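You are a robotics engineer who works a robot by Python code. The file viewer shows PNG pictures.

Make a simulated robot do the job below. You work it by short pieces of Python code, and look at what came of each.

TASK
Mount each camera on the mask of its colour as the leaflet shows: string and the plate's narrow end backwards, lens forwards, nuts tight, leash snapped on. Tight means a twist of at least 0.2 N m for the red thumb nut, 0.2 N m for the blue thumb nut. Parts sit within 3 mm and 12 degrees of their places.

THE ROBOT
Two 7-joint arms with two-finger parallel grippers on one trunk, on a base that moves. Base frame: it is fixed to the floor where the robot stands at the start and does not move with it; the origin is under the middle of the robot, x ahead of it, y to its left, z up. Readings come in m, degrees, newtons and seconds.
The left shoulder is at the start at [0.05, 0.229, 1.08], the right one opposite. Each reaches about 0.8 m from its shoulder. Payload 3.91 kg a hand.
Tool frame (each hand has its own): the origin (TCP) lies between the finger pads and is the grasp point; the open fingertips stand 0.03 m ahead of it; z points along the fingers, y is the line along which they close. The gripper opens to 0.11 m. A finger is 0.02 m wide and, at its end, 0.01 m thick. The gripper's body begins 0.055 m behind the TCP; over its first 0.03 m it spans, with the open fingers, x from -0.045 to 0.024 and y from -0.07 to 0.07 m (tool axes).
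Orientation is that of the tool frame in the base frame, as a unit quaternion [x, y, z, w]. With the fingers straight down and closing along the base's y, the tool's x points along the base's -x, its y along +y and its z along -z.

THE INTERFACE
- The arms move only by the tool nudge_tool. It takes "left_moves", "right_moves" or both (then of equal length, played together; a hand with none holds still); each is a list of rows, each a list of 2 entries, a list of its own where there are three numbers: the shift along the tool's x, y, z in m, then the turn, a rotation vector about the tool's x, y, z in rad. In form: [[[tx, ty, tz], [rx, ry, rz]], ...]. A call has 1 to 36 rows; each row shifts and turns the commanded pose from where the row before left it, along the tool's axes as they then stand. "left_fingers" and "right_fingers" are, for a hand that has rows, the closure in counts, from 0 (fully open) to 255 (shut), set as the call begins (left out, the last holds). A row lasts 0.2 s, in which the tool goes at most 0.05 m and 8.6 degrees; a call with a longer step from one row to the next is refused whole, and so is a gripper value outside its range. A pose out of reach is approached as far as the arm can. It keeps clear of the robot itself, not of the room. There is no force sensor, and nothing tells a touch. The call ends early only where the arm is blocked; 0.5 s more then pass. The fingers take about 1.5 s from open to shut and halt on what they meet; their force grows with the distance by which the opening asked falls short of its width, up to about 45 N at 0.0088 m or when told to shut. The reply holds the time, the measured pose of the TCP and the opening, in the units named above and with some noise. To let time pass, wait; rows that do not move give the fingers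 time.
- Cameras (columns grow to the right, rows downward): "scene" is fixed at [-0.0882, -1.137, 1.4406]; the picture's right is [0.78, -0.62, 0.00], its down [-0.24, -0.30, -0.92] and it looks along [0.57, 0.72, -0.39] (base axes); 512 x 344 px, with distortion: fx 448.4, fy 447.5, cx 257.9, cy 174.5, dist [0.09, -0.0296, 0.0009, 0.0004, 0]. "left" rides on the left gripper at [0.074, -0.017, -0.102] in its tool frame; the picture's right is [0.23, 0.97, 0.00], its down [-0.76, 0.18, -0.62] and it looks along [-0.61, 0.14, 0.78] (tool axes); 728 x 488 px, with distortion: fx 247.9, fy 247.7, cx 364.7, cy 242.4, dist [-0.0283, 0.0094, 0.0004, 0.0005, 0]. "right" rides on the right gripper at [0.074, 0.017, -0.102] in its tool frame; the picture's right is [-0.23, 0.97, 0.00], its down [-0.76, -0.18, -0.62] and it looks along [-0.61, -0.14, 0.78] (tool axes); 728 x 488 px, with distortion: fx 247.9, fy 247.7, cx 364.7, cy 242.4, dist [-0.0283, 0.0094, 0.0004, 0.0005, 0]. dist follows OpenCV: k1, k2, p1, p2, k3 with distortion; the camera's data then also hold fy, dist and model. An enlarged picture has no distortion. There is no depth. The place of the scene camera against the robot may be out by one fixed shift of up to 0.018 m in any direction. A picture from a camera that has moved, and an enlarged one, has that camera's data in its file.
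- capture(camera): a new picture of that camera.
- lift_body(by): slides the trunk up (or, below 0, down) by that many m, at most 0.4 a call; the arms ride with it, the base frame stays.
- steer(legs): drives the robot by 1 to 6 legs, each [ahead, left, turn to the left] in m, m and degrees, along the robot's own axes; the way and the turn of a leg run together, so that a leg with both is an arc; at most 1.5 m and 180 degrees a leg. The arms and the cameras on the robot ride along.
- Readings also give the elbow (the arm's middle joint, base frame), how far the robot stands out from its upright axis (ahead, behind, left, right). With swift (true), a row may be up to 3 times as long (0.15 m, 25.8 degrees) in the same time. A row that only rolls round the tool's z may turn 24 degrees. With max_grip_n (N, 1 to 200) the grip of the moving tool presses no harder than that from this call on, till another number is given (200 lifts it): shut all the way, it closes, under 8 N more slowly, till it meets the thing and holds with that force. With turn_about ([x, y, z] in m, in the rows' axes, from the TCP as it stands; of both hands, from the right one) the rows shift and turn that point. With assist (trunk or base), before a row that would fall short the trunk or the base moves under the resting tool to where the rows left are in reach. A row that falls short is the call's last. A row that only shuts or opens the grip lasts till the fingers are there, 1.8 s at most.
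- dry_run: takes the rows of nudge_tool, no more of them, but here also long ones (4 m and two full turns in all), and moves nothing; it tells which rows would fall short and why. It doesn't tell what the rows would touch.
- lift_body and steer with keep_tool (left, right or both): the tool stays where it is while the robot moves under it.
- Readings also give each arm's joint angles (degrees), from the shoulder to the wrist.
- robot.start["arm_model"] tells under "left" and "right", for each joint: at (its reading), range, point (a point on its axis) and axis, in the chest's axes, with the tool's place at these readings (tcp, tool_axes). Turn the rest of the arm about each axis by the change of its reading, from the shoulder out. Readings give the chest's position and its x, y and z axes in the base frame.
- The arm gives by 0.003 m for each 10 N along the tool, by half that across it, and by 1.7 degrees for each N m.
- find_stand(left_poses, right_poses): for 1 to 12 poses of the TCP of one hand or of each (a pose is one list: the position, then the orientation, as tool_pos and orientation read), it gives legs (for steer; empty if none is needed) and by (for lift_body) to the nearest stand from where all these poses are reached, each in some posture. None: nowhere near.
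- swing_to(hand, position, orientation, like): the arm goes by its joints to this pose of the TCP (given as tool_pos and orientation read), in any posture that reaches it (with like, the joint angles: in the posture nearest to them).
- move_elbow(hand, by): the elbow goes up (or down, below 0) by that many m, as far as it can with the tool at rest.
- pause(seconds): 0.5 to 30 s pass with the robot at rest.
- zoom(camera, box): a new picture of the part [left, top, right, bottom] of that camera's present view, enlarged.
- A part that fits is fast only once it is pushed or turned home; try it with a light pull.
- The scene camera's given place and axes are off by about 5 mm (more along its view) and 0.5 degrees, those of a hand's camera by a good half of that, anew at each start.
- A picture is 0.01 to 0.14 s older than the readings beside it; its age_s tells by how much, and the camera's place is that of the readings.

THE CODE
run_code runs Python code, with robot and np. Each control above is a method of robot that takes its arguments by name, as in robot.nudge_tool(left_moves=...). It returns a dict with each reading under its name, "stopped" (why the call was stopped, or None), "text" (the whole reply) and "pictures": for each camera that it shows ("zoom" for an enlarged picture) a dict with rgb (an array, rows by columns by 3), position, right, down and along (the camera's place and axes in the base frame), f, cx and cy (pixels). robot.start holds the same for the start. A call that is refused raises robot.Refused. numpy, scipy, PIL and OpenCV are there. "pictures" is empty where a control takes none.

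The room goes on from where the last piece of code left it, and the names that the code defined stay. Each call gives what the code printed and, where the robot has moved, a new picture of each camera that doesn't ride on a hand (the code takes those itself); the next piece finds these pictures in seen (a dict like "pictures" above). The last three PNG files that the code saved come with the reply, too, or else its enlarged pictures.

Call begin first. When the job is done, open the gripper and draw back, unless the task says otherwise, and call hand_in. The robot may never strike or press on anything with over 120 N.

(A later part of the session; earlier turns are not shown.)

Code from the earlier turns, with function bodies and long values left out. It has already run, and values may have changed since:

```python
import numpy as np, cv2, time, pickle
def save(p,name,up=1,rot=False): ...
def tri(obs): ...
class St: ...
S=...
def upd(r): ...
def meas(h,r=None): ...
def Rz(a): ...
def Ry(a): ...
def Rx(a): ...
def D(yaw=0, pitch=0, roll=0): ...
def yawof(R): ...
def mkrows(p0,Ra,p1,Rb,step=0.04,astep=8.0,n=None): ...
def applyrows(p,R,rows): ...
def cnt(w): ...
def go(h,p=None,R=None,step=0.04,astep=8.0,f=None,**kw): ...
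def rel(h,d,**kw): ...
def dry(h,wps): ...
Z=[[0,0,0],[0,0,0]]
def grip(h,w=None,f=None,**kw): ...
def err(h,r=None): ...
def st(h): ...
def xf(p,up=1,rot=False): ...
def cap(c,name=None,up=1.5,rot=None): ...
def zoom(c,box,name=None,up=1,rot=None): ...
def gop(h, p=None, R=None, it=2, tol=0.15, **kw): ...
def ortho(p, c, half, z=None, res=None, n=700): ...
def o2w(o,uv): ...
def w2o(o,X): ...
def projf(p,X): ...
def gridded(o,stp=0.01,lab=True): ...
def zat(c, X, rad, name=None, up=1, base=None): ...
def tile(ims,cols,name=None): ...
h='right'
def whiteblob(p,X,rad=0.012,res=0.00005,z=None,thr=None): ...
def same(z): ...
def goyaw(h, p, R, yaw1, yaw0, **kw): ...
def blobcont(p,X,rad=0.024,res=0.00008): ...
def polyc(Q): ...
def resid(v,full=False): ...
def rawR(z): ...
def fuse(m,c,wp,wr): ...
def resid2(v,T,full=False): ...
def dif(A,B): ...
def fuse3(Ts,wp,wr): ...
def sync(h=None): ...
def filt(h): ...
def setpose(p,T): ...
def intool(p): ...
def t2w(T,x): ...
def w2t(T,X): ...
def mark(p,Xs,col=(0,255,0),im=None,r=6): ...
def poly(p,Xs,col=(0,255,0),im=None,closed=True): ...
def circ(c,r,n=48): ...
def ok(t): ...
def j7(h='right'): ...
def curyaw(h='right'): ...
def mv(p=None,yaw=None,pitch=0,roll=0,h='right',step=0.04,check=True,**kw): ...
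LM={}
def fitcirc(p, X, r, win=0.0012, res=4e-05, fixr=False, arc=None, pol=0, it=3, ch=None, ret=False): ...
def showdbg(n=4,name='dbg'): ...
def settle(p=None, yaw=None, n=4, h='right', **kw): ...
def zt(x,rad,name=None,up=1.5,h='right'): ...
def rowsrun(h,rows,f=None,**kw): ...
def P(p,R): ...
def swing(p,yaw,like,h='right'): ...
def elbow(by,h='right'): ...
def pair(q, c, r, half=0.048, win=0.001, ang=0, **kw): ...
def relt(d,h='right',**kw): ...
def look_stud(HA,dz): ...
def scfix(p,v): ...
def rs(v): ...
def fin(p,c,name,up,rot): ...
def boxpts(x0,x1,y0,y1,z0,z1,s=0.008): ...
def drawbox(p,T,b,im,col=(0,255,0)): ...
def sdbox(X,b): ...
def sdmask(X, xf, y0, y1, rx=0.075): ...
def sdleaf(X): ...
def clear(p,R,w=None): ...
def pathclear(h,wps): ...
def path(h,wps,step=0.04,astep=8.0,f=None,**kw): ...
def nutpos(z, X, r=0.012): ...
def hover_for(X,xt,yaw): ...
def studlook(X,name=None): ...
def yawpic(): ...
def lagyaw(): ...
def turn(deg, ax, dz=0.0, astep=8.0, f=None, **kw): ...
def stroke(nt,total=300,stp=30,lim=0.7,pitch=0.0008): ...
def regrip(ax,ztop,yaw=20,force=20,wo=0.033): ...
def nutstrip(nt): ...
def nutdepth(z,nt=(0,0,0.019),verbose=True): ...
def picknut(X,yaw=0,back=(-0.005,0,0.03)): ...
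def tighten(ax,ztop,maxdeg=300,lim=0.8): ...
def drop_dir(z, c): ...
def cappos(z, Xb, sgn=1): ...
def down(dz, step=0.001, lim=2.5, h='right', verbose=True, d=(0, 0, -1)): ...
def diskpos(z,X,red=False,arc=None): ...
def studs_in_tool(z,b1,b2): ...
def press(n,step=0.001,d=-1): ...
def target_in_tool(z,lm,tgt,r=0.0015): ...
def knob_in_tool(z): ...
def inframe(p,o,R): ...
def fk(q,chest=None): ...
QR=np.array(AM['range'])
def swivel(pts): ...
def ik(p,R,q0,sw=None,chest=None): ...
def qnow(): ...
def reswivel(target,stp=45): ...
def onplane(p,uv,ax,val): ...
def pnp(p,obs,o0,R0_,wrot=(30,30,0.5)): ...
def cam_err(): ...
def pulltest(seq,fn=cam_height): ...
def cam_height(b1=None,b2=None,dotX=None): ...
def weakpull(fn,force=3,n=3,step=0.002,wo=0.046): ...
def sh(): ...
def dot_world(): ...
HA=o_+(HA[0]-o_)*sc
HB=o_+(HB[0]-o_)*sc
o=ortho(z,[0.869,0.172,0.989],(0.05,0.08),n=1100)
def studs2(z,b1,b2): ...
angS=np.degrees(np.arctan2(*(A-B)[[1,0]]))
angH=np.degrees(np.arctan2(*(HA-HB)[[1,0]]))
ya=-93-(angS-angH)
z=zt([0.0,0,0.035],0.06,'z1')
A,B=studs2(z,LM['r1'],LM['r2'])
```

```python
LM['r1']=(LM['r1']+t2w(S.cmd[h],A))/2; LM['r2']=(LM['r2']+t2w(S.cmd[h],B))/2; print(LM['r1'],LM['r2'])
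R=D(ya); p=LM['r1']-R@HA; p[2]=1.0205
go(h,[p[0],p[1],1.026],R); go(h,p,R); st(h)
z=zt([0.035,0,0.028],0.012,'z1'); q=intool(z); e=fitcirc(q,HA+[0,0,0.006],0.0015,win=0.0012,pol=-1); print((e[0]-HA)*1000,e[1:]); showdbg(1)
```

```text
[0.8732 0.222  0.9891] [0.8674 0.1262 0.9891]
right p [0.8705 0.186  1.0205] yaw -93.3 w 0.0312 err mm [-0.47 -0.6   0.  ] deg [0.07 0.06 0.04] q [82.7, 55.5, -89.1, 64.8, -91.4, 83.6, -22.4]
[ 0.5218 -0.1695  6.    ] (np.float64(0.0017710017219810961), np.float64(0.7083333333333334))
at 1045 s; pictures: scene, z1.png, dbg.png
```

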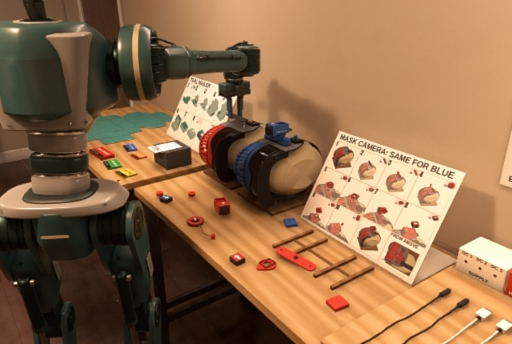

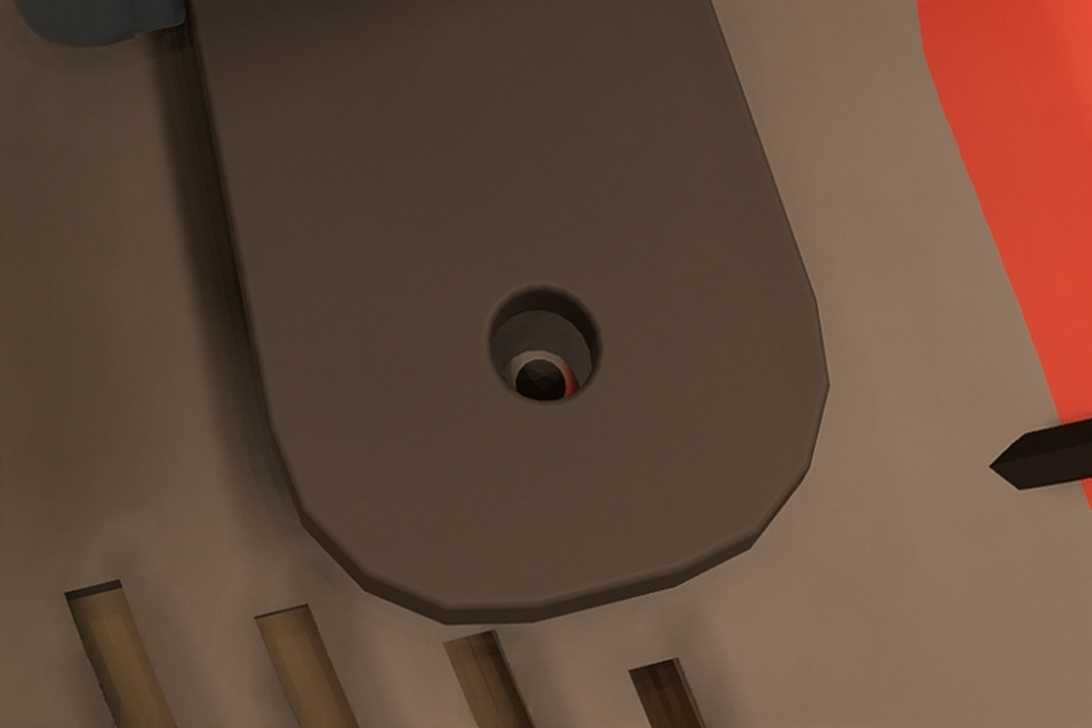

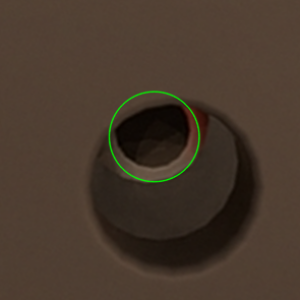

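```python
relt([0.0003,0,0]); lag=down(0.008,step=0.001,lim=2.5)
z=zt([0.0,0,0.028],0.055,'z1')
if lag<2.5: lag=down(0.016,step=0.0016,lim=2.2)
z=zt([0.0,0,0.028],0.055,'z2'); st(h)
```

```text
z:lag 1019.5:-0.3 1018.5:0.9* 1017.5:1.5 1016.5:1.0 1015.5:0.1 1014.5:-0.0 1013.5:-0.5 1012.5:-0.4 | err [ 0.6 -1.1 -0.4] [ 0.23  0.06 -0.03]
z:lag 1010.9:-0.2 1009.3:0.5 1007.7:-0.6 1006.1:-0.2 1004.5:-0.0 1002.9:0.5 1001.3:-0.1 999.7:0.6 998.1:-0.0 996.5:1.2 | err [-0.2 -1.4  1.2] [ 0.31 -0.03 -0.03]
right p [0.8708 0.1855 0.9977] yaw -93.4 w 0.0312 err mm [-0.19 -1.4   1.2 ] deg [ 0.31 -0.03 -0.03] q [80.2, 54.7, -89.3, 63.5, -91.7, 80.8, -22.8]
at 1055 s; pictures: scene, z1.png, z2.png
```

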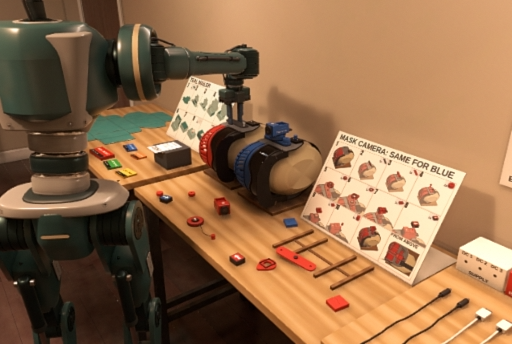

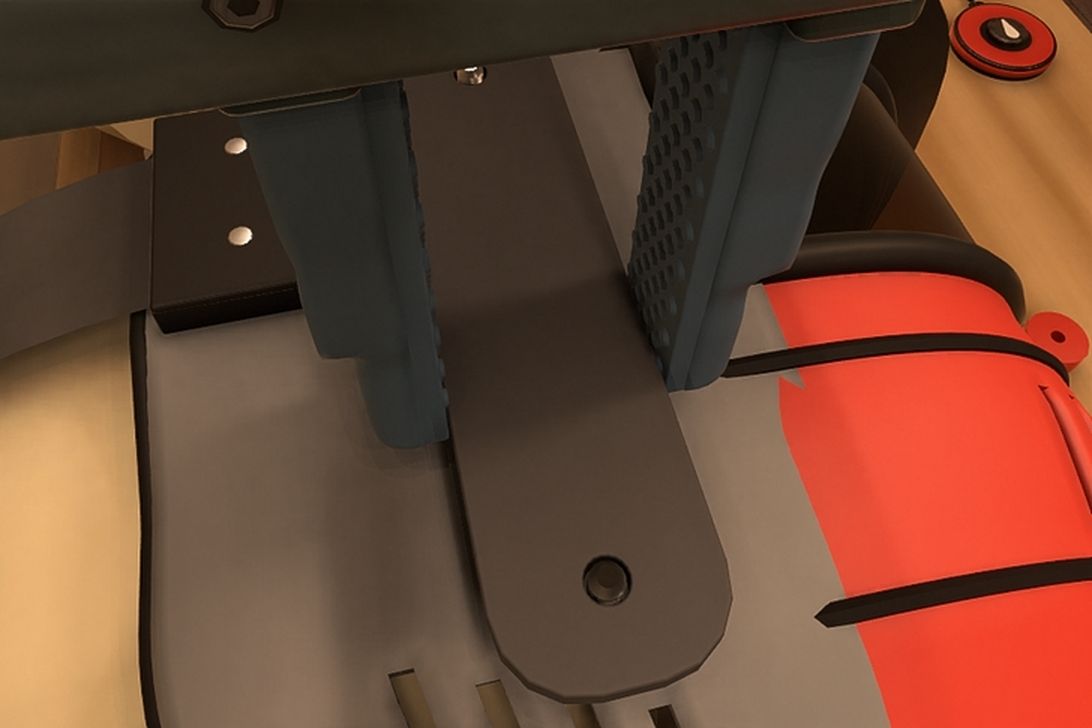

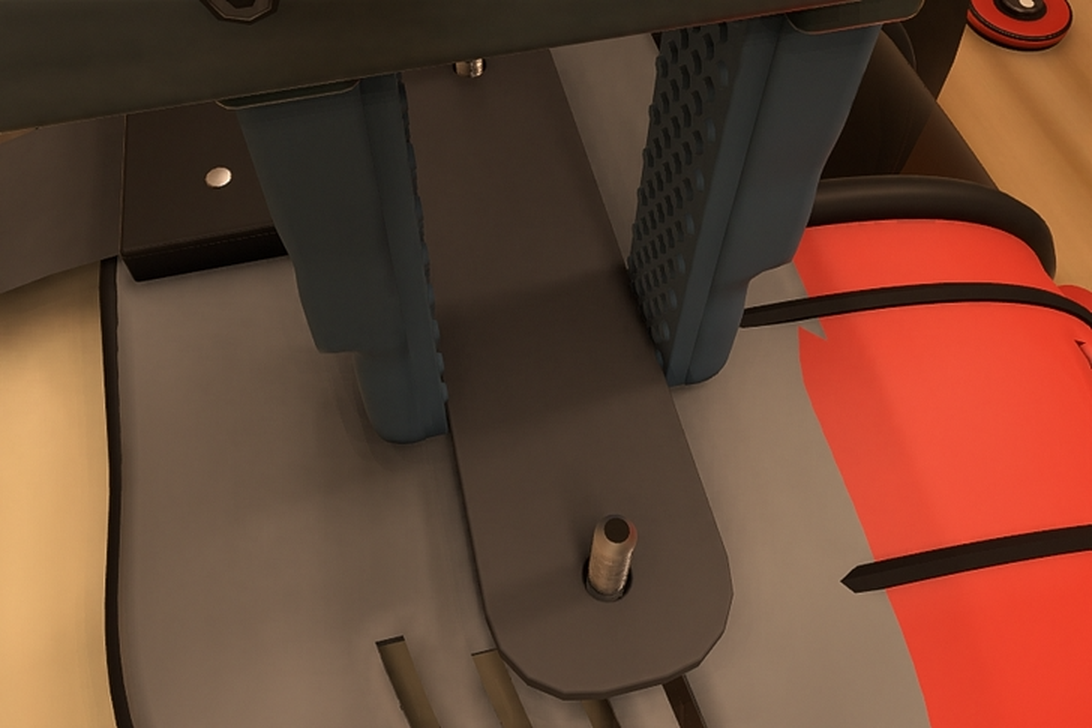

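```python
rel(h,[0,0,0.001]); grip(h,0.040); rel(h,[0,0,0.012],step=0.006); S.free=True; S.n[h]=2
rel(h,[0,0,0.02]); z=zt([0.0,0,0.04],0.06,'z1'); A,B=studs2(z,LM['r1'],LM['r2']); print(t2w(S.cmd[h],A),t2w(S.cmd[h],B))
mv([0.85,0.17,1.10],-93); mv([0.64,-0.10,1.10],-93); mv([0.62,-0.36,0.98],-93); st(h); print(swivel(fk(qnow())[2]),S.last['right_elbow'])
r=cap('right','r',1.5)
```

```text
pair [36.37  0.91 39.78] [-59.63   0.72  39.78] r 1.44 1.56 q 0.72 1.00
[0.8736 0.2229 0.9897] [0.8677 0.1271 0.9896]
Traceback (most recent call last):
  File "code140", line 3, in <module>
    mv([0.85,0.17,1.10],-93); mv([0.64,-0.10,1.10],-93); mv([0.62,-0.36,0.98],-93); st(h); print(swivel(fk(qnow())[2]),S.last['right_elbow'])
                                                         ~~^^^^^^^^^^^^^^^^^^^^^^^
RuntimeError: right hand would fall short: row 1 (row 1: joint 2 at its end (1 is at the shoulder); short by 0.188 m and 0.0 degrees; another posture of the arm reaches the last pose; with assist the robot looks for a place from which the rows are in reach)
at 1060 s; pictures: scene, z1.png
```

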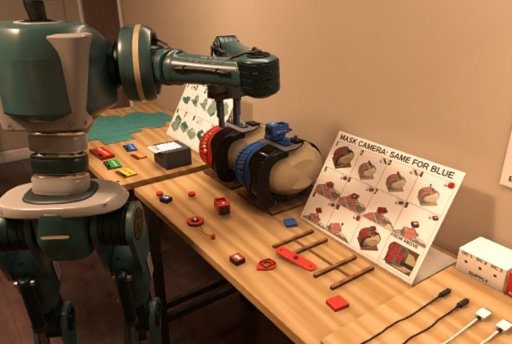

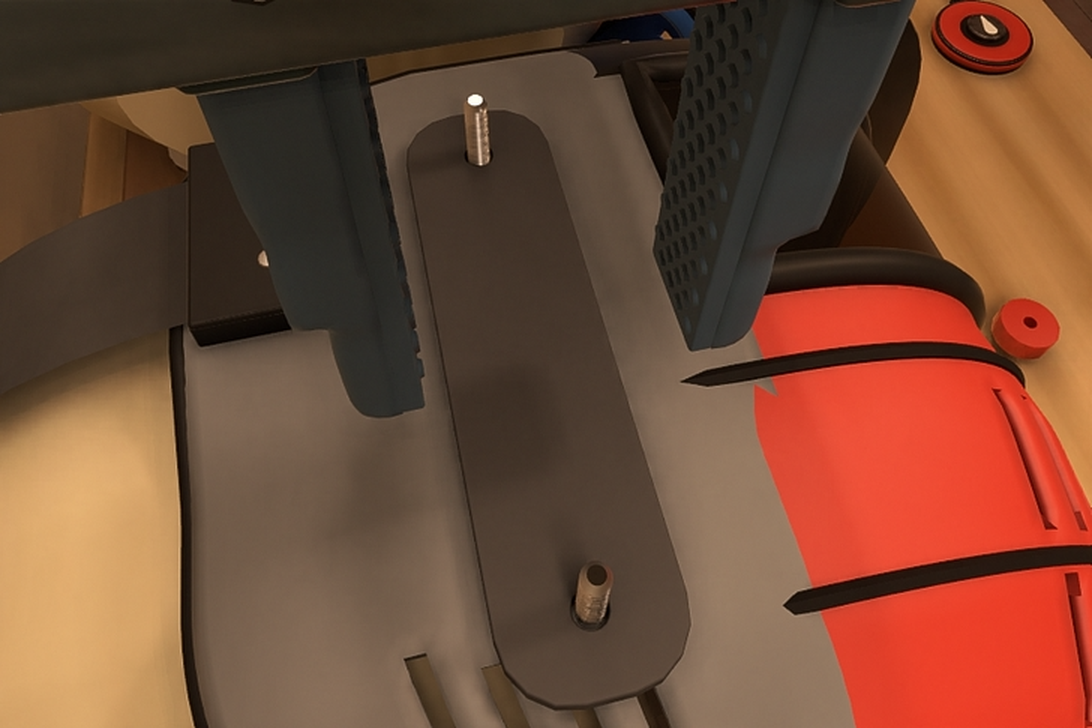

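```python
st(h); print(swivel(fk(qnow())[2]),S.last['right_elbow']); print(QR)
for p in ([0.64,-0.10,1.10],[0.70,-0.25,1.08],[0.63,-0.40,1.0],[0.63,-0.40,0.80]):
    for sw in (30,45,60,75,90):
        q_,e=ik(np.array(p),D(-85),np.array([60,110,-90,90,-70,60,-70.]),sw); print(p,sw,q_.round(0),round(e,1),fk(q_)[2][3].round(2))
```

```text
right p [ 0.641  -0.1003  1.0983] yaw -92.8 w 0.0398 err mm [ 0.8  -0.24 -1.36] deg [-0.   -0.13  0.2 ] q [90.1, 127.0, -84.0, 143.9, -85.2, 93.5, -15.2]
92.16167272565887 [0.5292, -0.3792, 1.2676]
[[ -66.  170.]
 [ -23.  147.]
 [-147.  147.]
 [   2.  144.]
 [-164.  164.]
 [-115.  115.]
 [-172.  172.]]
[0.64, -0.1, 1.1] 30 [ 22. 147. -55. 144. -63.  43. -38.] 3.6 [ 0.52 -0.26  1.5 ]
[0.64, -0.1, 1.1] 45 [ 31. 144. -57. 144. -68.  49. -34.] 0.3 [ 0.51 -0.29  1.48]
[0.64, -0.1, 1.1] 60 [ 46. 137. -62. 144. -75.  63. -29.] 0.3 [ 0.52 -0.34  1.42]
[0.64, -0.1, 1.1] 75 [ 65. 131. -70. 144. -80.  77. -25.] 0.3 [ 0.52 -0.37  1.35]
[0.64, -0.1, 1.1] 90 [ 87. 127. -82. 144. -84.  92. -23.] 0.3 [ 0.53 -0.38  1.28]
[0.7, -0.25, 1.08] 30 [ 28. 147. -84. 122. -52.  41. -80.] 2.4 [ 0.5  -0.29  1.49]
[0.7, -0.25, 1.08] 45 [ 42. 146. -85. 123. -65.  51. -71.] 0.0 [ 0.47 -0.33  1.45]
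[0.7, -0.25, 1.08] 60 [ 58. 145. -86. 123. -75.  64. -65.] 0.0 [ 0.45 -0.37  1.4 ]
[0.7, -0.25, 1.08] 75 [ 74. 145. -88. 123. -83.  77. -62.] 0.0 [ 0.44 -0.39  1.34]
[0.7, -0.25, 1.08] 90 [ 90. 144. -89. 123. -90.  90. -61.] 0.0 [ 0.44 -0.4   1.27]
[0.63, -0.4, 1.0] 30 [  47.  147. -118.  109.  -57.   35. -105.] 0.6 [ 0.46 -0.35  1.43]
[0.63, -0.4, 1.0] 45 [  51.  147. -117.  108.  -62.   40. -102.] 7.6 [ 0.45 -0.36  1.42]
[0.63, -0.4, 1.0] 60 [  56.  147. -116.  106.  -66.   46.  -98.] 15.3 [ 0.44 -0.37  1.4 ]
[0.63, -0.4, 1.0] 75 [  62.  147. -114.  104.  -72.   53.  -95.] 23.9 [ 0.44 -0.38  1.38]
[0.63, -0.4, 1.0] 90 [  69.  147. -112.  102.  -77.   62.  -93.] 33.3 [ 0.43 -0.39  1.35]
[0.63, -0.4, 0.8] 30 [  91.  138. -147.   88.  -89.   34.  -90.] 6.2 [ 0.46 -0.4   1.25]
[0.63, -0.4, 0.8] 45 [  94.  140. -147.   88.  -91.   35.  -90.] 0.4 [ 0.46 -0.4   1.24]
[0.63, -0.4, 0.8] 60 [ 101.  147. -141.   87. -100.   45.  -91.] 0.3 [ 0.42 -0.39  1.21]
[0.63, -0.4, 0.8] 75 [ 103.  147. -140.   86. -101.   48.  -92.] 6.4 [ 0.42 -0.39  1.2 ]
[0.63, -0.4, 0.8] 90 [ 105.  147. -139.   85. -102.   52.  -92.] 12.7 [ 0.42 -0.39  1.19]
at 1060 s; pictures: none, as the robot has not moved
```

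```python
def baseturn(d):
    y=curyaw(); r=upd(robot.steer(legs=[[0,0,d]])); print('steer',r['stopped'],r['robot x, y, heading']); sync(); S.yaw=y+d; S.free=True; st(h)
mv([0.73,-0.12,1.11],-65); print(swivel(fk(qnow())[2]))
baseturn(-25)
mv([0.62,-0.385,0.95],-90); settle([0.615,-0.385,0.87],-90); st(h); print(swivel(fk(qnow())[2]),S.last['right_elbow'])
z=zat(h,[0.63,-0.40,0.77],0.08,'z1',1.5)
o=ortho(z,[0.62,-0.40,0.77],(0.06,0.09),n=1100); save(gridded(o),'o.png')
s=zat('scene',[0.63,-0.40,0.77],0.06,'z2',2)
```

```text
92.94079940696992
steer None [0.1978, 0.001, 29.9]
right p [ 0.6294 -0.3333  1.1103] yaw -89.8 w 0.0398 err mm [0. 0. 0.] deg [0. 0. 0.] q [89.5, 121.1, -83.0, 124.8, -86.0, 95.4, -56.2]
right p [ 0.615  -0.3843  0.8691] yaw -90.3 w 0.0398 err mm [ 0.    0.58 -0.75] deg [ 0.14 -0.14 -0.27] q [81.8, 111.9, -126.4, 107.9, -102.7, 47.2, -59.7]
57.22601404181102 [0.4155, -0.4745, 1.2667]
at 1069 s; pictures: scene, z1.png, o.png, z2.png
```

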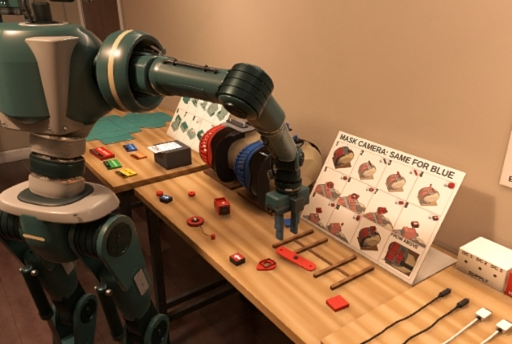

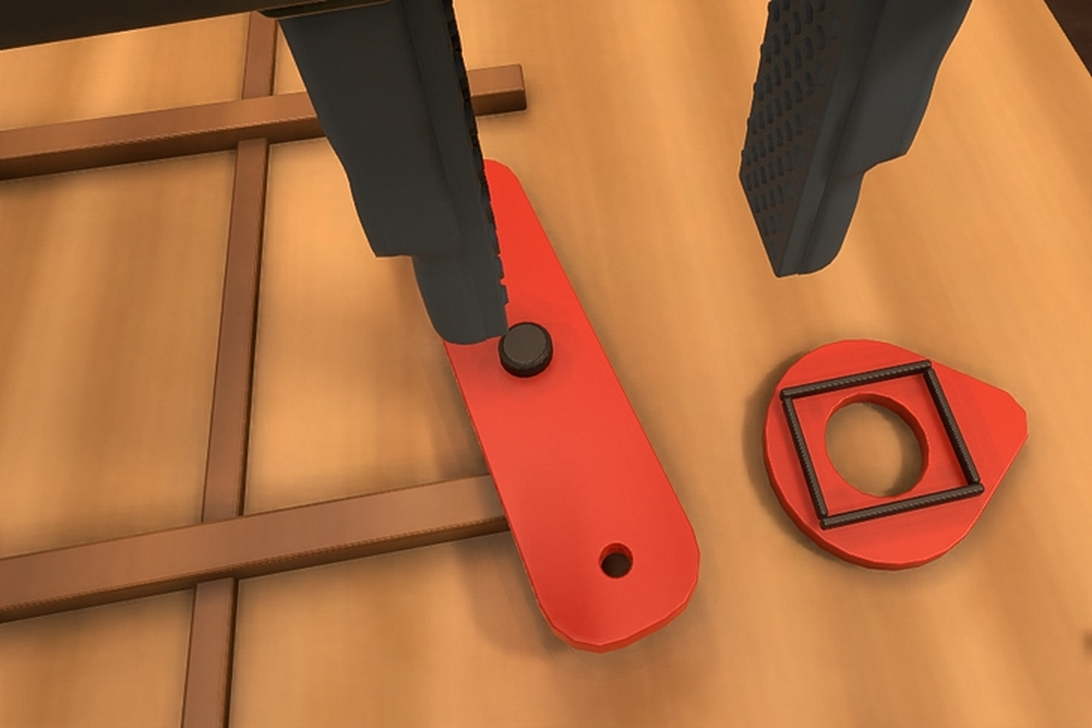

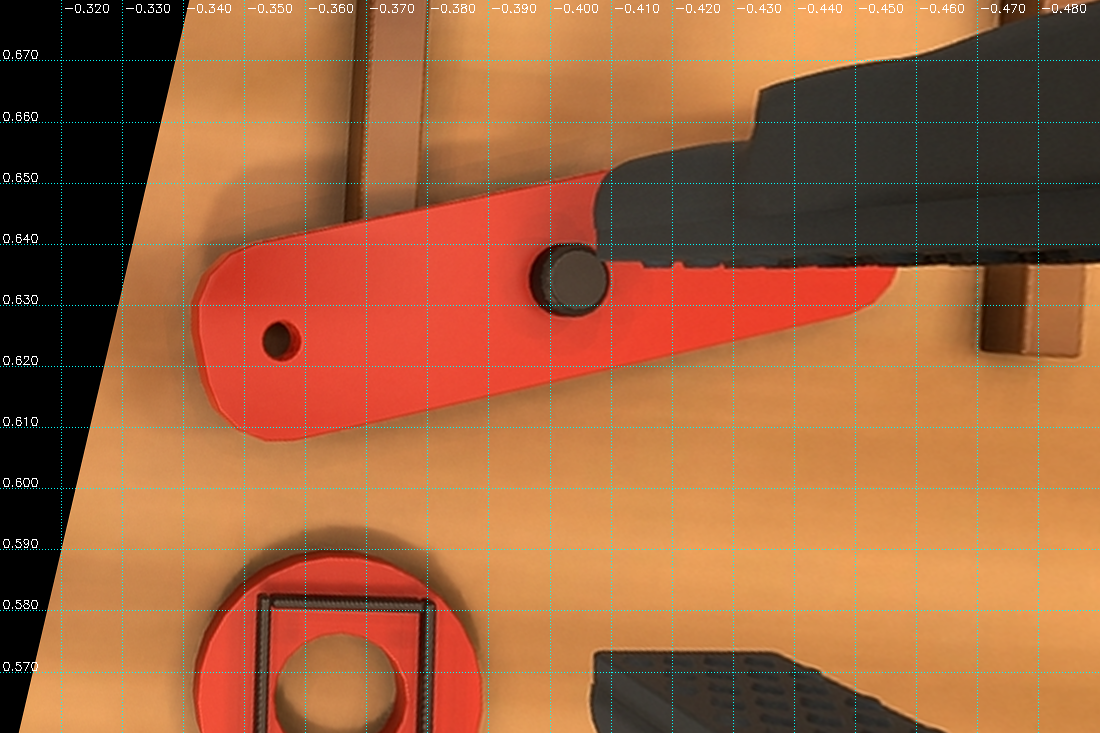

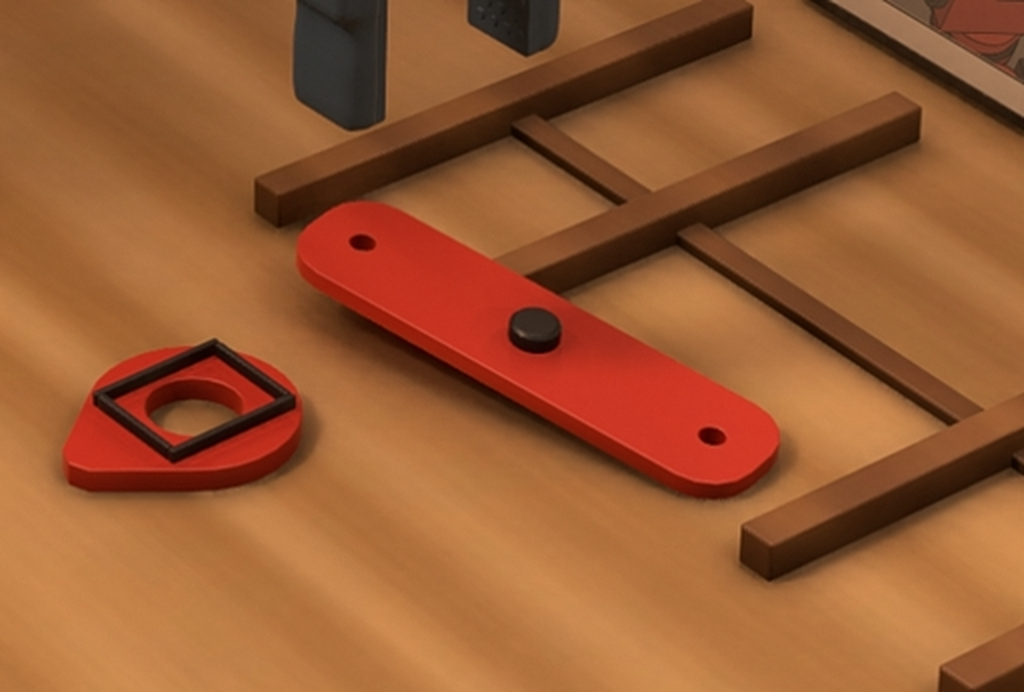

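```python
z1=S.pics['z1']; z2=S.pics['z2']
settle([0.632,-0.402,0.835],-78); st(h)
z3=zt([0,0,0.06],0.06,'z3')
print(tri([(z1,(616,560)),(z2,(362,242))]), tri([(z1,(526,346)),(z2,(535,322))]))
```

```text
right p [ 0.6323 -0.4028  0.8352] yaw -78.4 w 0.0398 err mm [ 0.3 -0.8  0.2] deg [ 0.14  0.18 -0.39] q [76.0, 99.5, -132.7, 95.4, -93.9, 33.7, -74.7]
(array([ 0.6247, -0.3548,  0.7773]), array([0.0004, 0.0004])) (array([ 0.6343, -0.4017,  0.7755]), array([0.0006, 0.0006]))
at 1072 s; pictures: scene, z3.png
```

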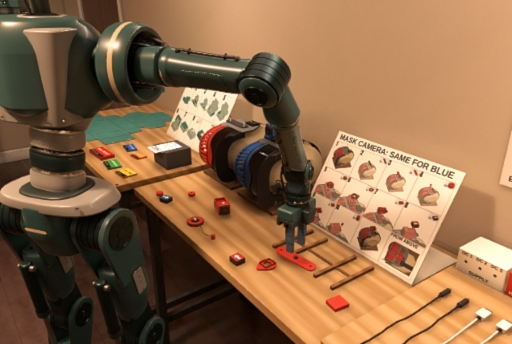

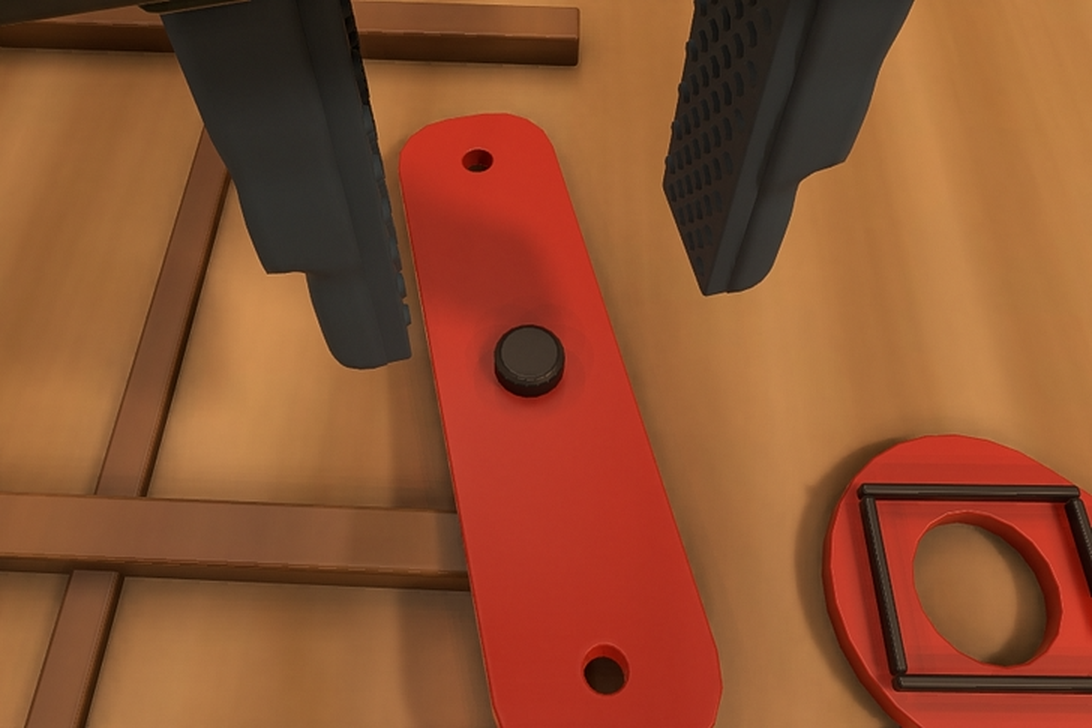

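```python
A,ra=tri([(z1,(616,560)),(z2,(362,242)),(z3,(606,669))]); B,rb=tri([(z2,(712,436)),(z3,(478,160))]); C,rc=tri([(z1,(526,346)),(z2,(535,322)),(z3,(529,354))])
print(A,ra,B,rb,C,rc,np.linalg.norm(A-B)); u=(A-B)/np.linalg.norm(A-B); print('az',np.degrees(np.arctan2(u[1],u[0])),'tilt',np.degrees(np.arcsin(u[2])),(A+B)/2)
for pt in (7,-7): print(pt,D(-78,pt)[:,0],D(-78,pt)[:,2])
```

```text
[ 0.6247 -0.355   0.7774] [0.0005 0.0002 0.0003] [ 0.644  -0.4488  0.7662] [0. 0.] [ 0.6343 -0.402   0.7757] [0.0008 0.0004 0.0005] 0.09642704503801115
az 101.64491491712552 tilt 6.675755374344516 [ 0.6343 -0.4019  0.7718]
7 [-0.2064  0.9709 -0.1219] [ 0.0253 -0.1192 -0.9925]
-7 [-0.2064  0.9709  0.1219] [-0.0253  0.1192 -0.9925]
at 1072 s; pictures: none, as the robot has not moved
```

```python
M=(A+B)/2; R=D(-78.4,-6.7); pg=M-R@[0,0,0.0247]
settle(pg-R[:,2]*0.014,-78.4,n=2,pitch=-6.7); st(h)
z=zt([0,0,0.04],0.055,'z1'); a,b=pair(intool(z),[0,0,0.0387],0.0032)
lag=down(0.014,step=0.0028,lim=2.5,d=R[:,2])
print(grip(h,0.0,max_grip_n=20)); rowsrun(h,[Z,Z]); st(h)
rel(h,[0,0,0.012],step=0.004); S.free=True; S.n[h]=2; rel(h,[0,0,0.04],step=0.015)
mv([0.63,-0.39,0.90],-85,step=0.02)
z=zt([0,0,0.025],0.055,'z2'); HA,HB=pair(intool(z),[0,0,0.0247],0.0032); showdbg(2)
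```

```text
right p [ 0.6352 -0.4043  0.8095] yaw -78.4 w 0.0398 err mm [-0.03  1.53 -0.53] deg [-0.1   0.27  0.03] q [77.5, 94.5, -140.0, 86.7, -67.5, 28.3, -97.4]
pair [48.59  0.64 36.99] [-47.41   0.06  36.99] r 2.81 3.12 q 0.65 1.00
z:lag 807.2:0.5 804.5:0.3 801.7:0.9 798.9:-0.2 796.1:0.9 | err [ 0.2 -0.7  0.8] [-0.01  0.2  -0.04]
0.0312
right p [ 0.6352 -0.4047  0.797 ] yaw -78.3 w 0.0311 err mm [ 0.3  -0.47  0.88] deg [ 0.1  -0.04  0.1 ] q [75.9, 91.0, -142.7, 84.6, -60.1, 24.4, -102.1]
pair [48.33 -0.08 24.53] [-47.67  -0.08  24.53] r 3.13 3.14 q 0.93 0.97
at 1082 s; pictures: scene, z1.png, z2.png, dbg.png
```

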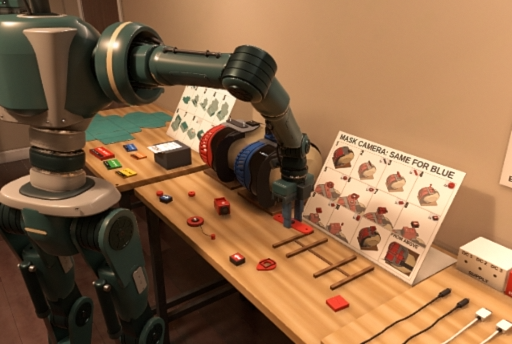

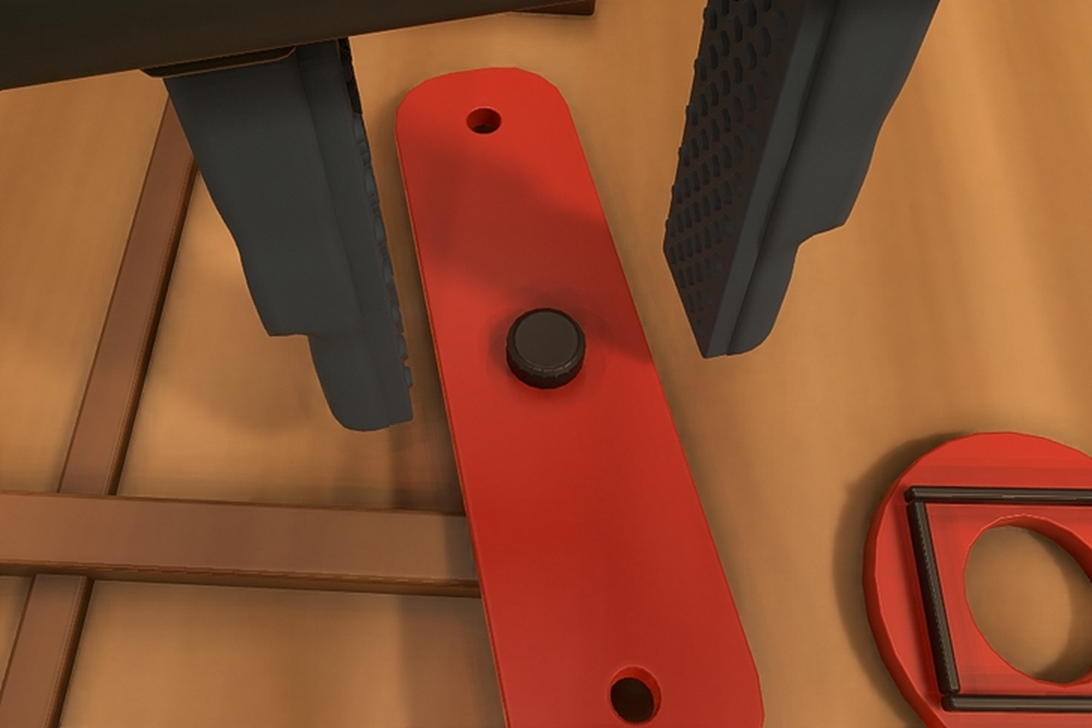

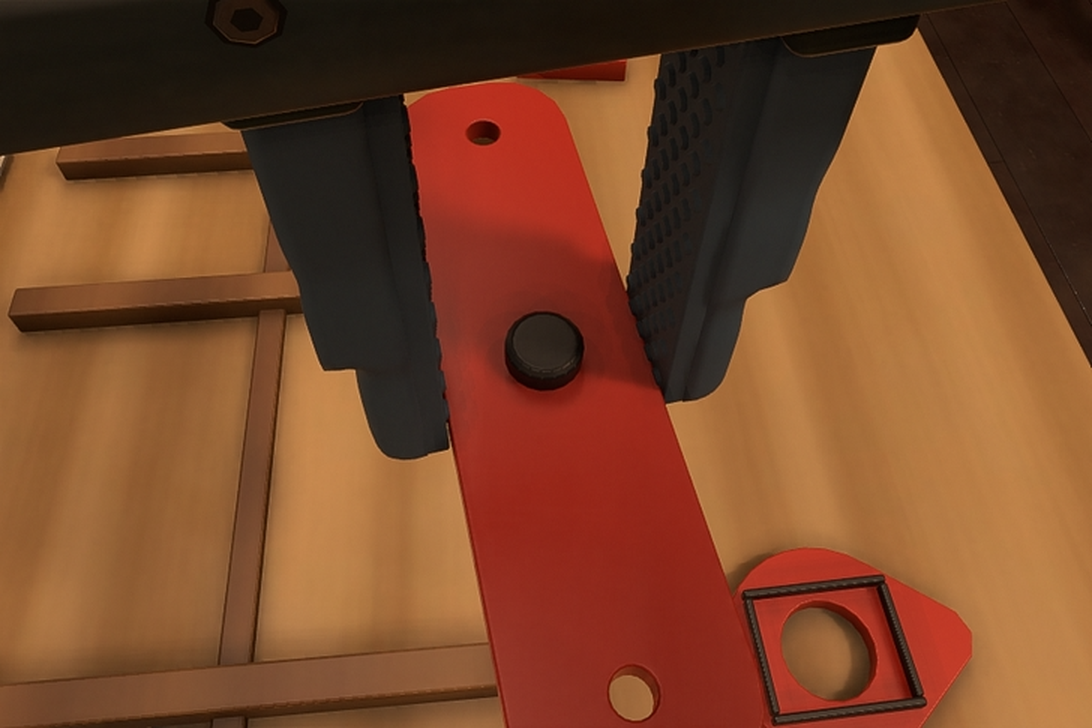

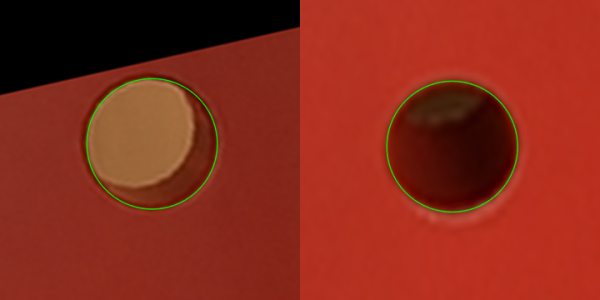

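```python
mv([0.64,-0.38,1.12],-92,step=0.03); print(swivel(fk(qnow())[2]))
baseturn(25)
mv([0.82,0.10,1.12],-93.4,step=0.03); print(swivel(fk(qnow())[2]))
if swivel(fk(qnow())[2])>100: reswivel(80)
mid=(LM['r1']+LM['r2'])/2; ya=-93.4; ph=mid+D(ya)@[0,0.0235,0]; ph[2]=1.028
mv([ph[0],ph[1],1.06],ya,step=0.03); settle(ph,ya); st(h)
z=zt([0.005,0,0.035],0.062,'z1'); A,B=studs2(z,LM['r1'],LM['r2']); print(t2w(S.cmd[h],A),t2w(S.cmd[h],B)); HA,HB=pair(intool(z),[0,0,0.0245],0.0032); print((A-HA)*1000,(B-HB)*1000); showdbg(4)
```

```text
84.92613985212043
steer None [0.1999, -0.0015, 55.0]
right p [ 0.7589 -0.1575  1.1183] yaw -67.2 w 0.0311 err mm [0. 0. 0.] deg [0. 0. 0.] q [76.3, 124.7, -76.1, 117.1, -81.9, 88.5, -64.7]
101.03517136647898
-> 80 [ 126.   72. -128.   93.  -80.   86.  -15.]
right p [0.8196 0.1012 1.1197] yaw -93.2 w 0.0311 err mm [0. 0. 0.] deg [0. 0. 0.] q [120.3, 73.6, -120.5, 93.2, -82.0, 88.2, -14.4]
right p [0.8933 0.1717 1.028 ] yaw -93.3 w 0.0311 err mm [-0.45 -1.    0.  ] deg [ 0.16 -0.    0.08] q [99.5, 53.1, -119.9, 59.8, -73.3, 73.8, -28.7]
pair [ 47.72 -23.94  39.46] [-48.28 -23.88  39.46] r 1.50 1.51 q 1.00 1.00
[0.8727 0.2218 0.9885] [0.867  0.1259 0.9885]
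pair [48.34 -0.1  24.54] [-47.66  -0.12  24.54] r 3.17 3.19 q 0.96 0.88
[ -0.6135 -23.8429  14.9145] [ -0.6135 -23.7603  14.9145]
at 1096 s; pictures: scene, z1.png, dbg.png
```

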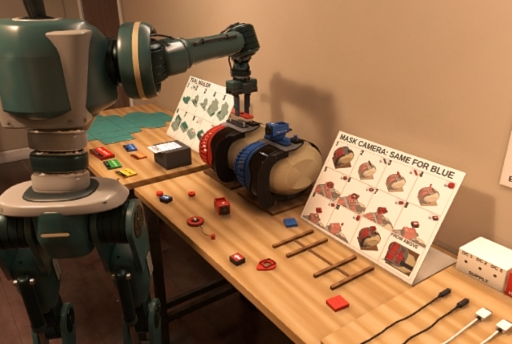

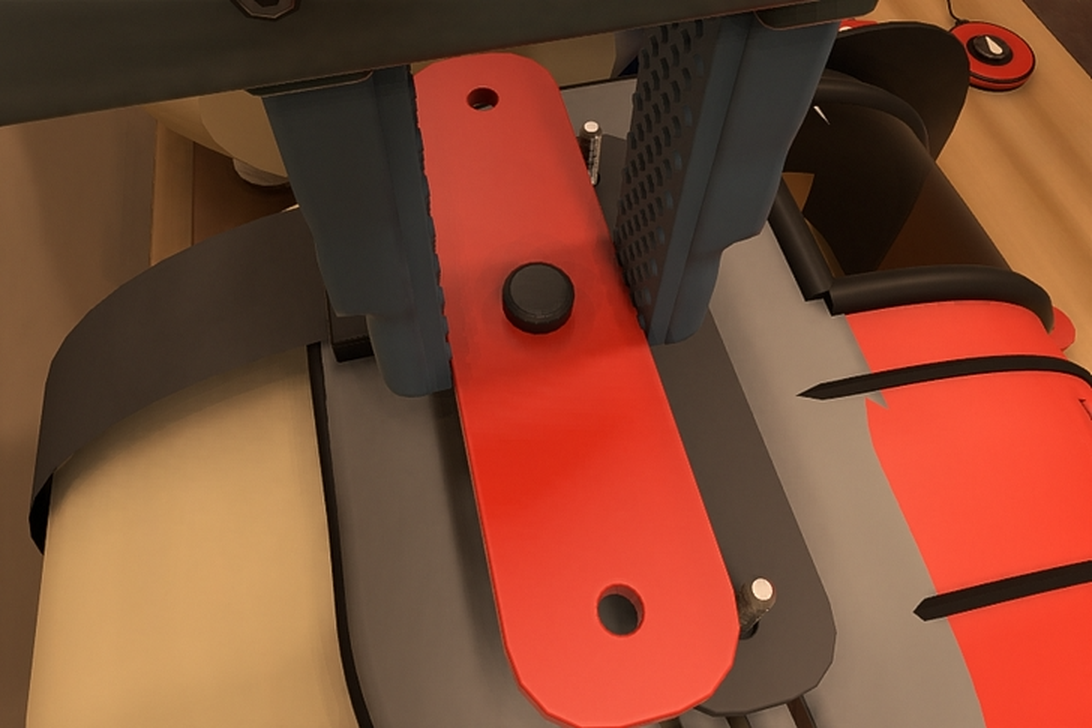

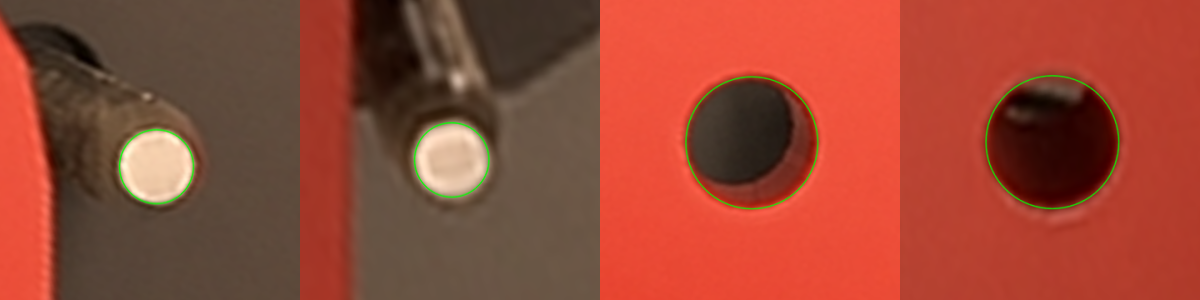

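```python
R=D(ya); r1=(LM['r1']+t2w(S.cmd[h],A))/2; p=r1-R@HA; p[2]=1.0205
go(h,[p[0],p[1],1.026],R); go(h,p,R); st(h)
z=zt([0.048,0,0.028],0.012,'z1')
lag=down(0.008,step=0.001,lim=2.5)
if lag<2.5: lag=down(0.0135,step=0.0015,lim=2.2)
z=zt([0.005,0,0.028],0.062,'z2'); st(h)
```

```text
right p [0.8698 0.1737 1.0207] yaw -93.3 w 0.0311 err mm [-0.31  0.06  0.17] deg [ 0.14 -0.    0.07] q [102.5, 54.7, -123.7, 67.5, -73.6, 71.5, -23.5]
z:lag 1019.5:1.0* 1018.5:-0.6 1017.5:-0.0 1016.5:0.1 1015.5:1.1* 1014.5:-0.6 1013.5:-1.0 1012.5:0.4 | err [ 1.3 -0.6  0.4] [ 0.14 -0.    0.07]
z:lag 1011.0:1.6* 1009.5:0.2 1008.0:0.7 1006.5:-0.0 1005.0:0.6 1003.5:1.1 1002.0:0.6 1000.5:-0.2 999.0:1.3* | err [-0.3 -1.1  1.3] [ 0.22 -0.09  0.07]
right p [0.8698 0.1725 1.0003] yaw -93.3 w 0.0311 err mm [-0.31 -1.14  1.27] deg [ 0.22 -0.09  0.07] q [99.8, 54.3, -123.5, 66.5, -73.6, 69.1, -23.9]
at 1105 s; pictures: scene, z1.png, z2.png
```

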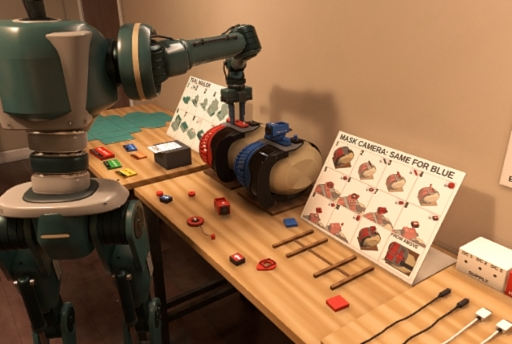

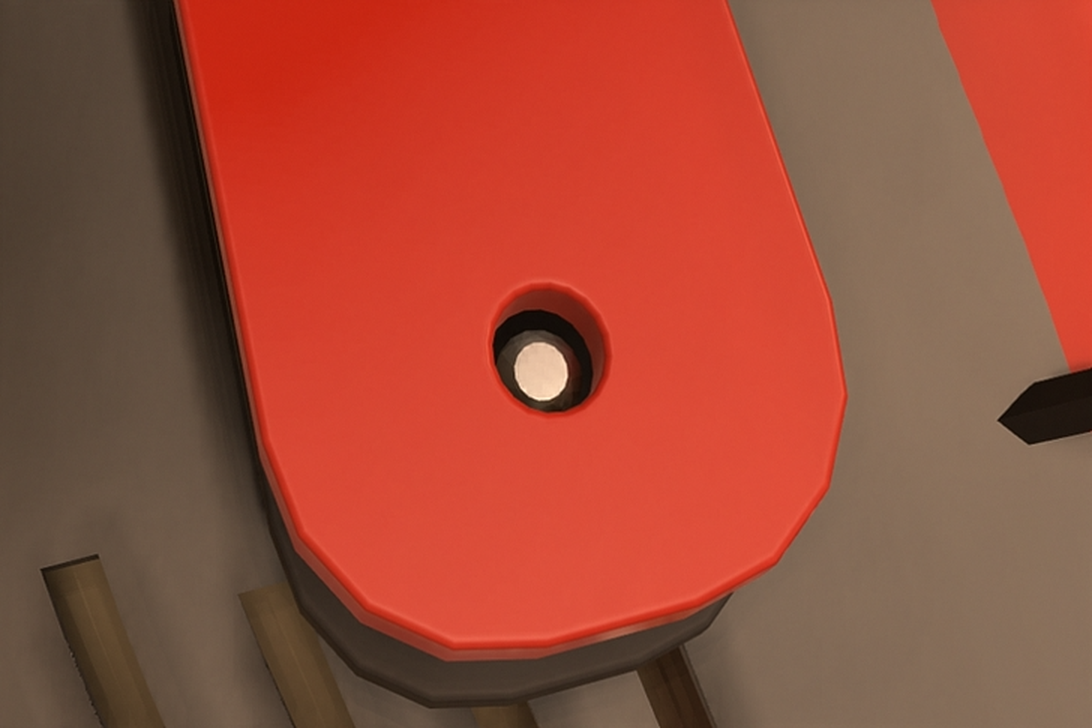

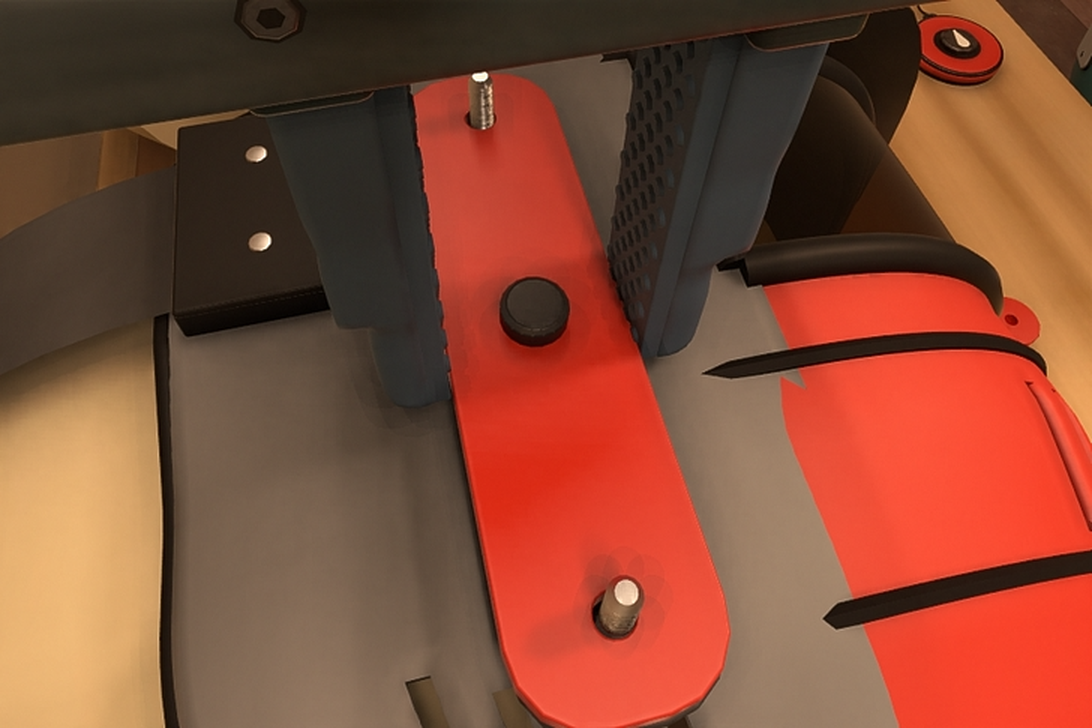

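```python
rel(h,[0,0,0.0012]); grip(h,0.040); rel(h,[0,0,0.012],step=0.006); S.free=True; S.n[h]=2
rel(h,[0,0,0.018]); z=zt([0.0,0,0.04],0.06,'z1'); A,B=studs2(z,LM['r1'],LM['r2']); print(t2w(S.cmd[h],A),t2w(S.cmd[h],B))
mv([0.85,0.17,1.07],-93); mv([0.62,0.16,1.05],0); st(h); print(swivel(fk(qnow())[2]),S.last['right_elbow'])
for X in ([0.6295,0.1236],[0.5445,0.199]):
    print([ (y,round(clear(np.array([X[0],X[1],0.794]),D(y),0.04)[0],3)) for y in (-90,-45,0,20)])
```

```text
pair [48.52 -0.14 41.13] [-47.48  -0.03  41.13] r 1.50 1.56 q 1.00 1.00
[0.8725 0.2215 0.9891] [0.8669 0.1257 0.989 ]
right p [0.6201 0.1591 1.0499] yaw -0.1 w 0.0402 err mm [ 0.08 -0.72 -0.08] deg [ 0.18  0.09 -0.09] q [112.6, 61.0, -122.4, 123.4, -87.7, 73.5, -65.9]
74.47222300562076 [0.7168, -0.1125, 1.3223]
[(-90, np.float64(0.01)), (-45, np.float64(0.032)), (0, np.float64(0.035)), (20, np.float64(0.034))]
[(-90, np.float64(0.049)), (-45, np.float64(0.049)), (0, np.float64(0.049)), (20, np.float64(0.049))]
at 1111 s; pictures: scene, z1.png
```

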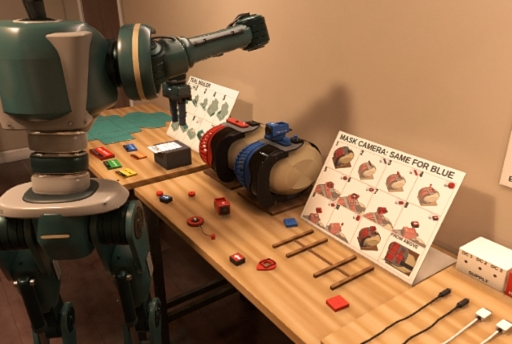

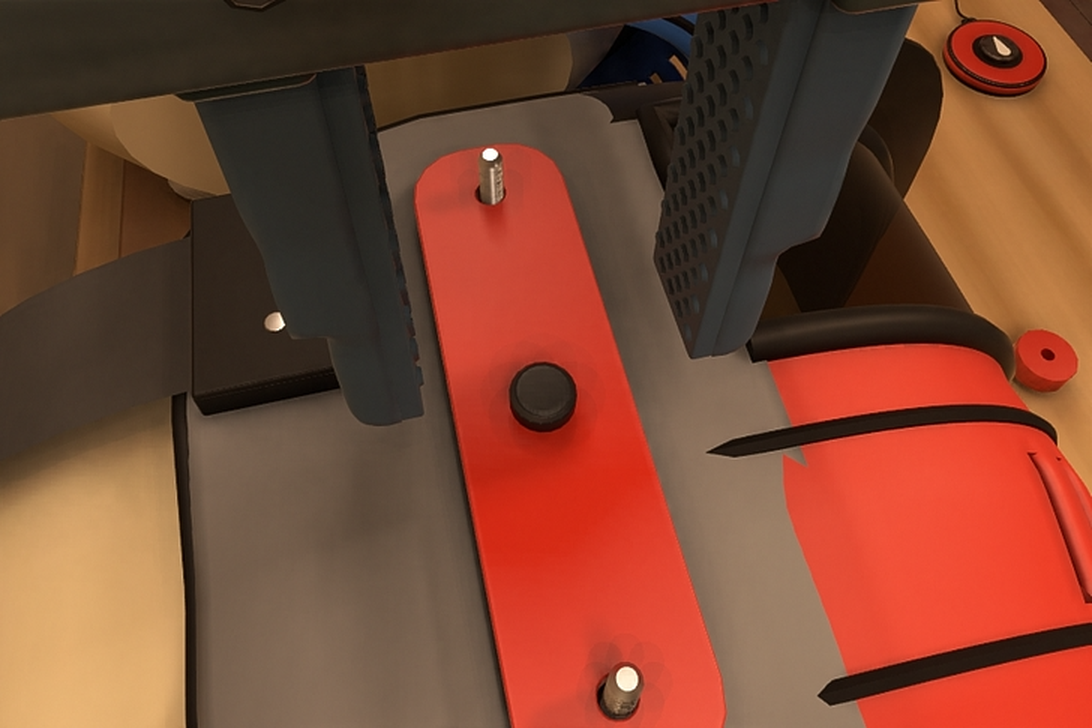

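```python
def armclear(q=None):
    pts=fk(qnow() if q is None else q)[2]; s,e,w=pts[1],pts[3],pts[5]; t=np.linspace(0,1,12)[:,None]
    X=np.vstack([s+(e-s)*t,e+(w-e)*t]); r=np.r_[np.full(12,0.07),np.linspace(0.07,0.05,12)]
    d=np.minimum.reduce([sdmask(X,0.696,-0.18,0.06),sdmask(X,0.71,0.073,0.31),sdleaf(X)]+[sdbox(X,b) for b in S.extra.values()])-r
    return round(d.min(),3)
for sw in (60,75,90):
    q_,e=ik(np.array([0.6295,0.1236,0.794]),D(0),qnow(),sw); print(sw,q_.round(0),round(e,1),armclear(q_))
grip(h,0.036)
mv([0.6295,0.1236,0.93],0); print(armclear(),swivel(fk(qnow())[2])); settle([0.6295,0.1236,0.84],0); print(armclear(),swivel(fk(qnow())[2])); st(h)
z=zat(h,[0.6295,0.1236,0.775],0.03,'z1',1.5); N1=nutpos(z,np.array([0.6295,0.1236,0.775]))[0]
z=cap(h,'r'); z=zat(h,[0.5445,0.199,0.775],0.03,'z2',1.5)
```

```text
60 [  75.   51. -128.  102. -117.   45.  -60.] 0.0 0.055
75 [  57.   57. -104.  102. -121.   55.  -67.] 0.0 0.051
90 [  36.   57.  -77.  102. -127.   65.  -75.] 0.0 0.048
0.141 70.80640004383538
0.084 65.67911206020904
right p [0.6296 0.1245 0.8394] yaw 0.1 w 0.0361 err mm [ 0.1  0.9 -0.6] deg [ 0.   -0.11  0.11] q [78.4, 56.9, -124.2, 109.2, -115.0, 52.2, -61.8]
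nut [629.48 123.63 775.  ] by size [629.73 123.57 774.4 ] q 0.81
at 1117 s; pictures: scene, z1.png, r.png, z2.png
```

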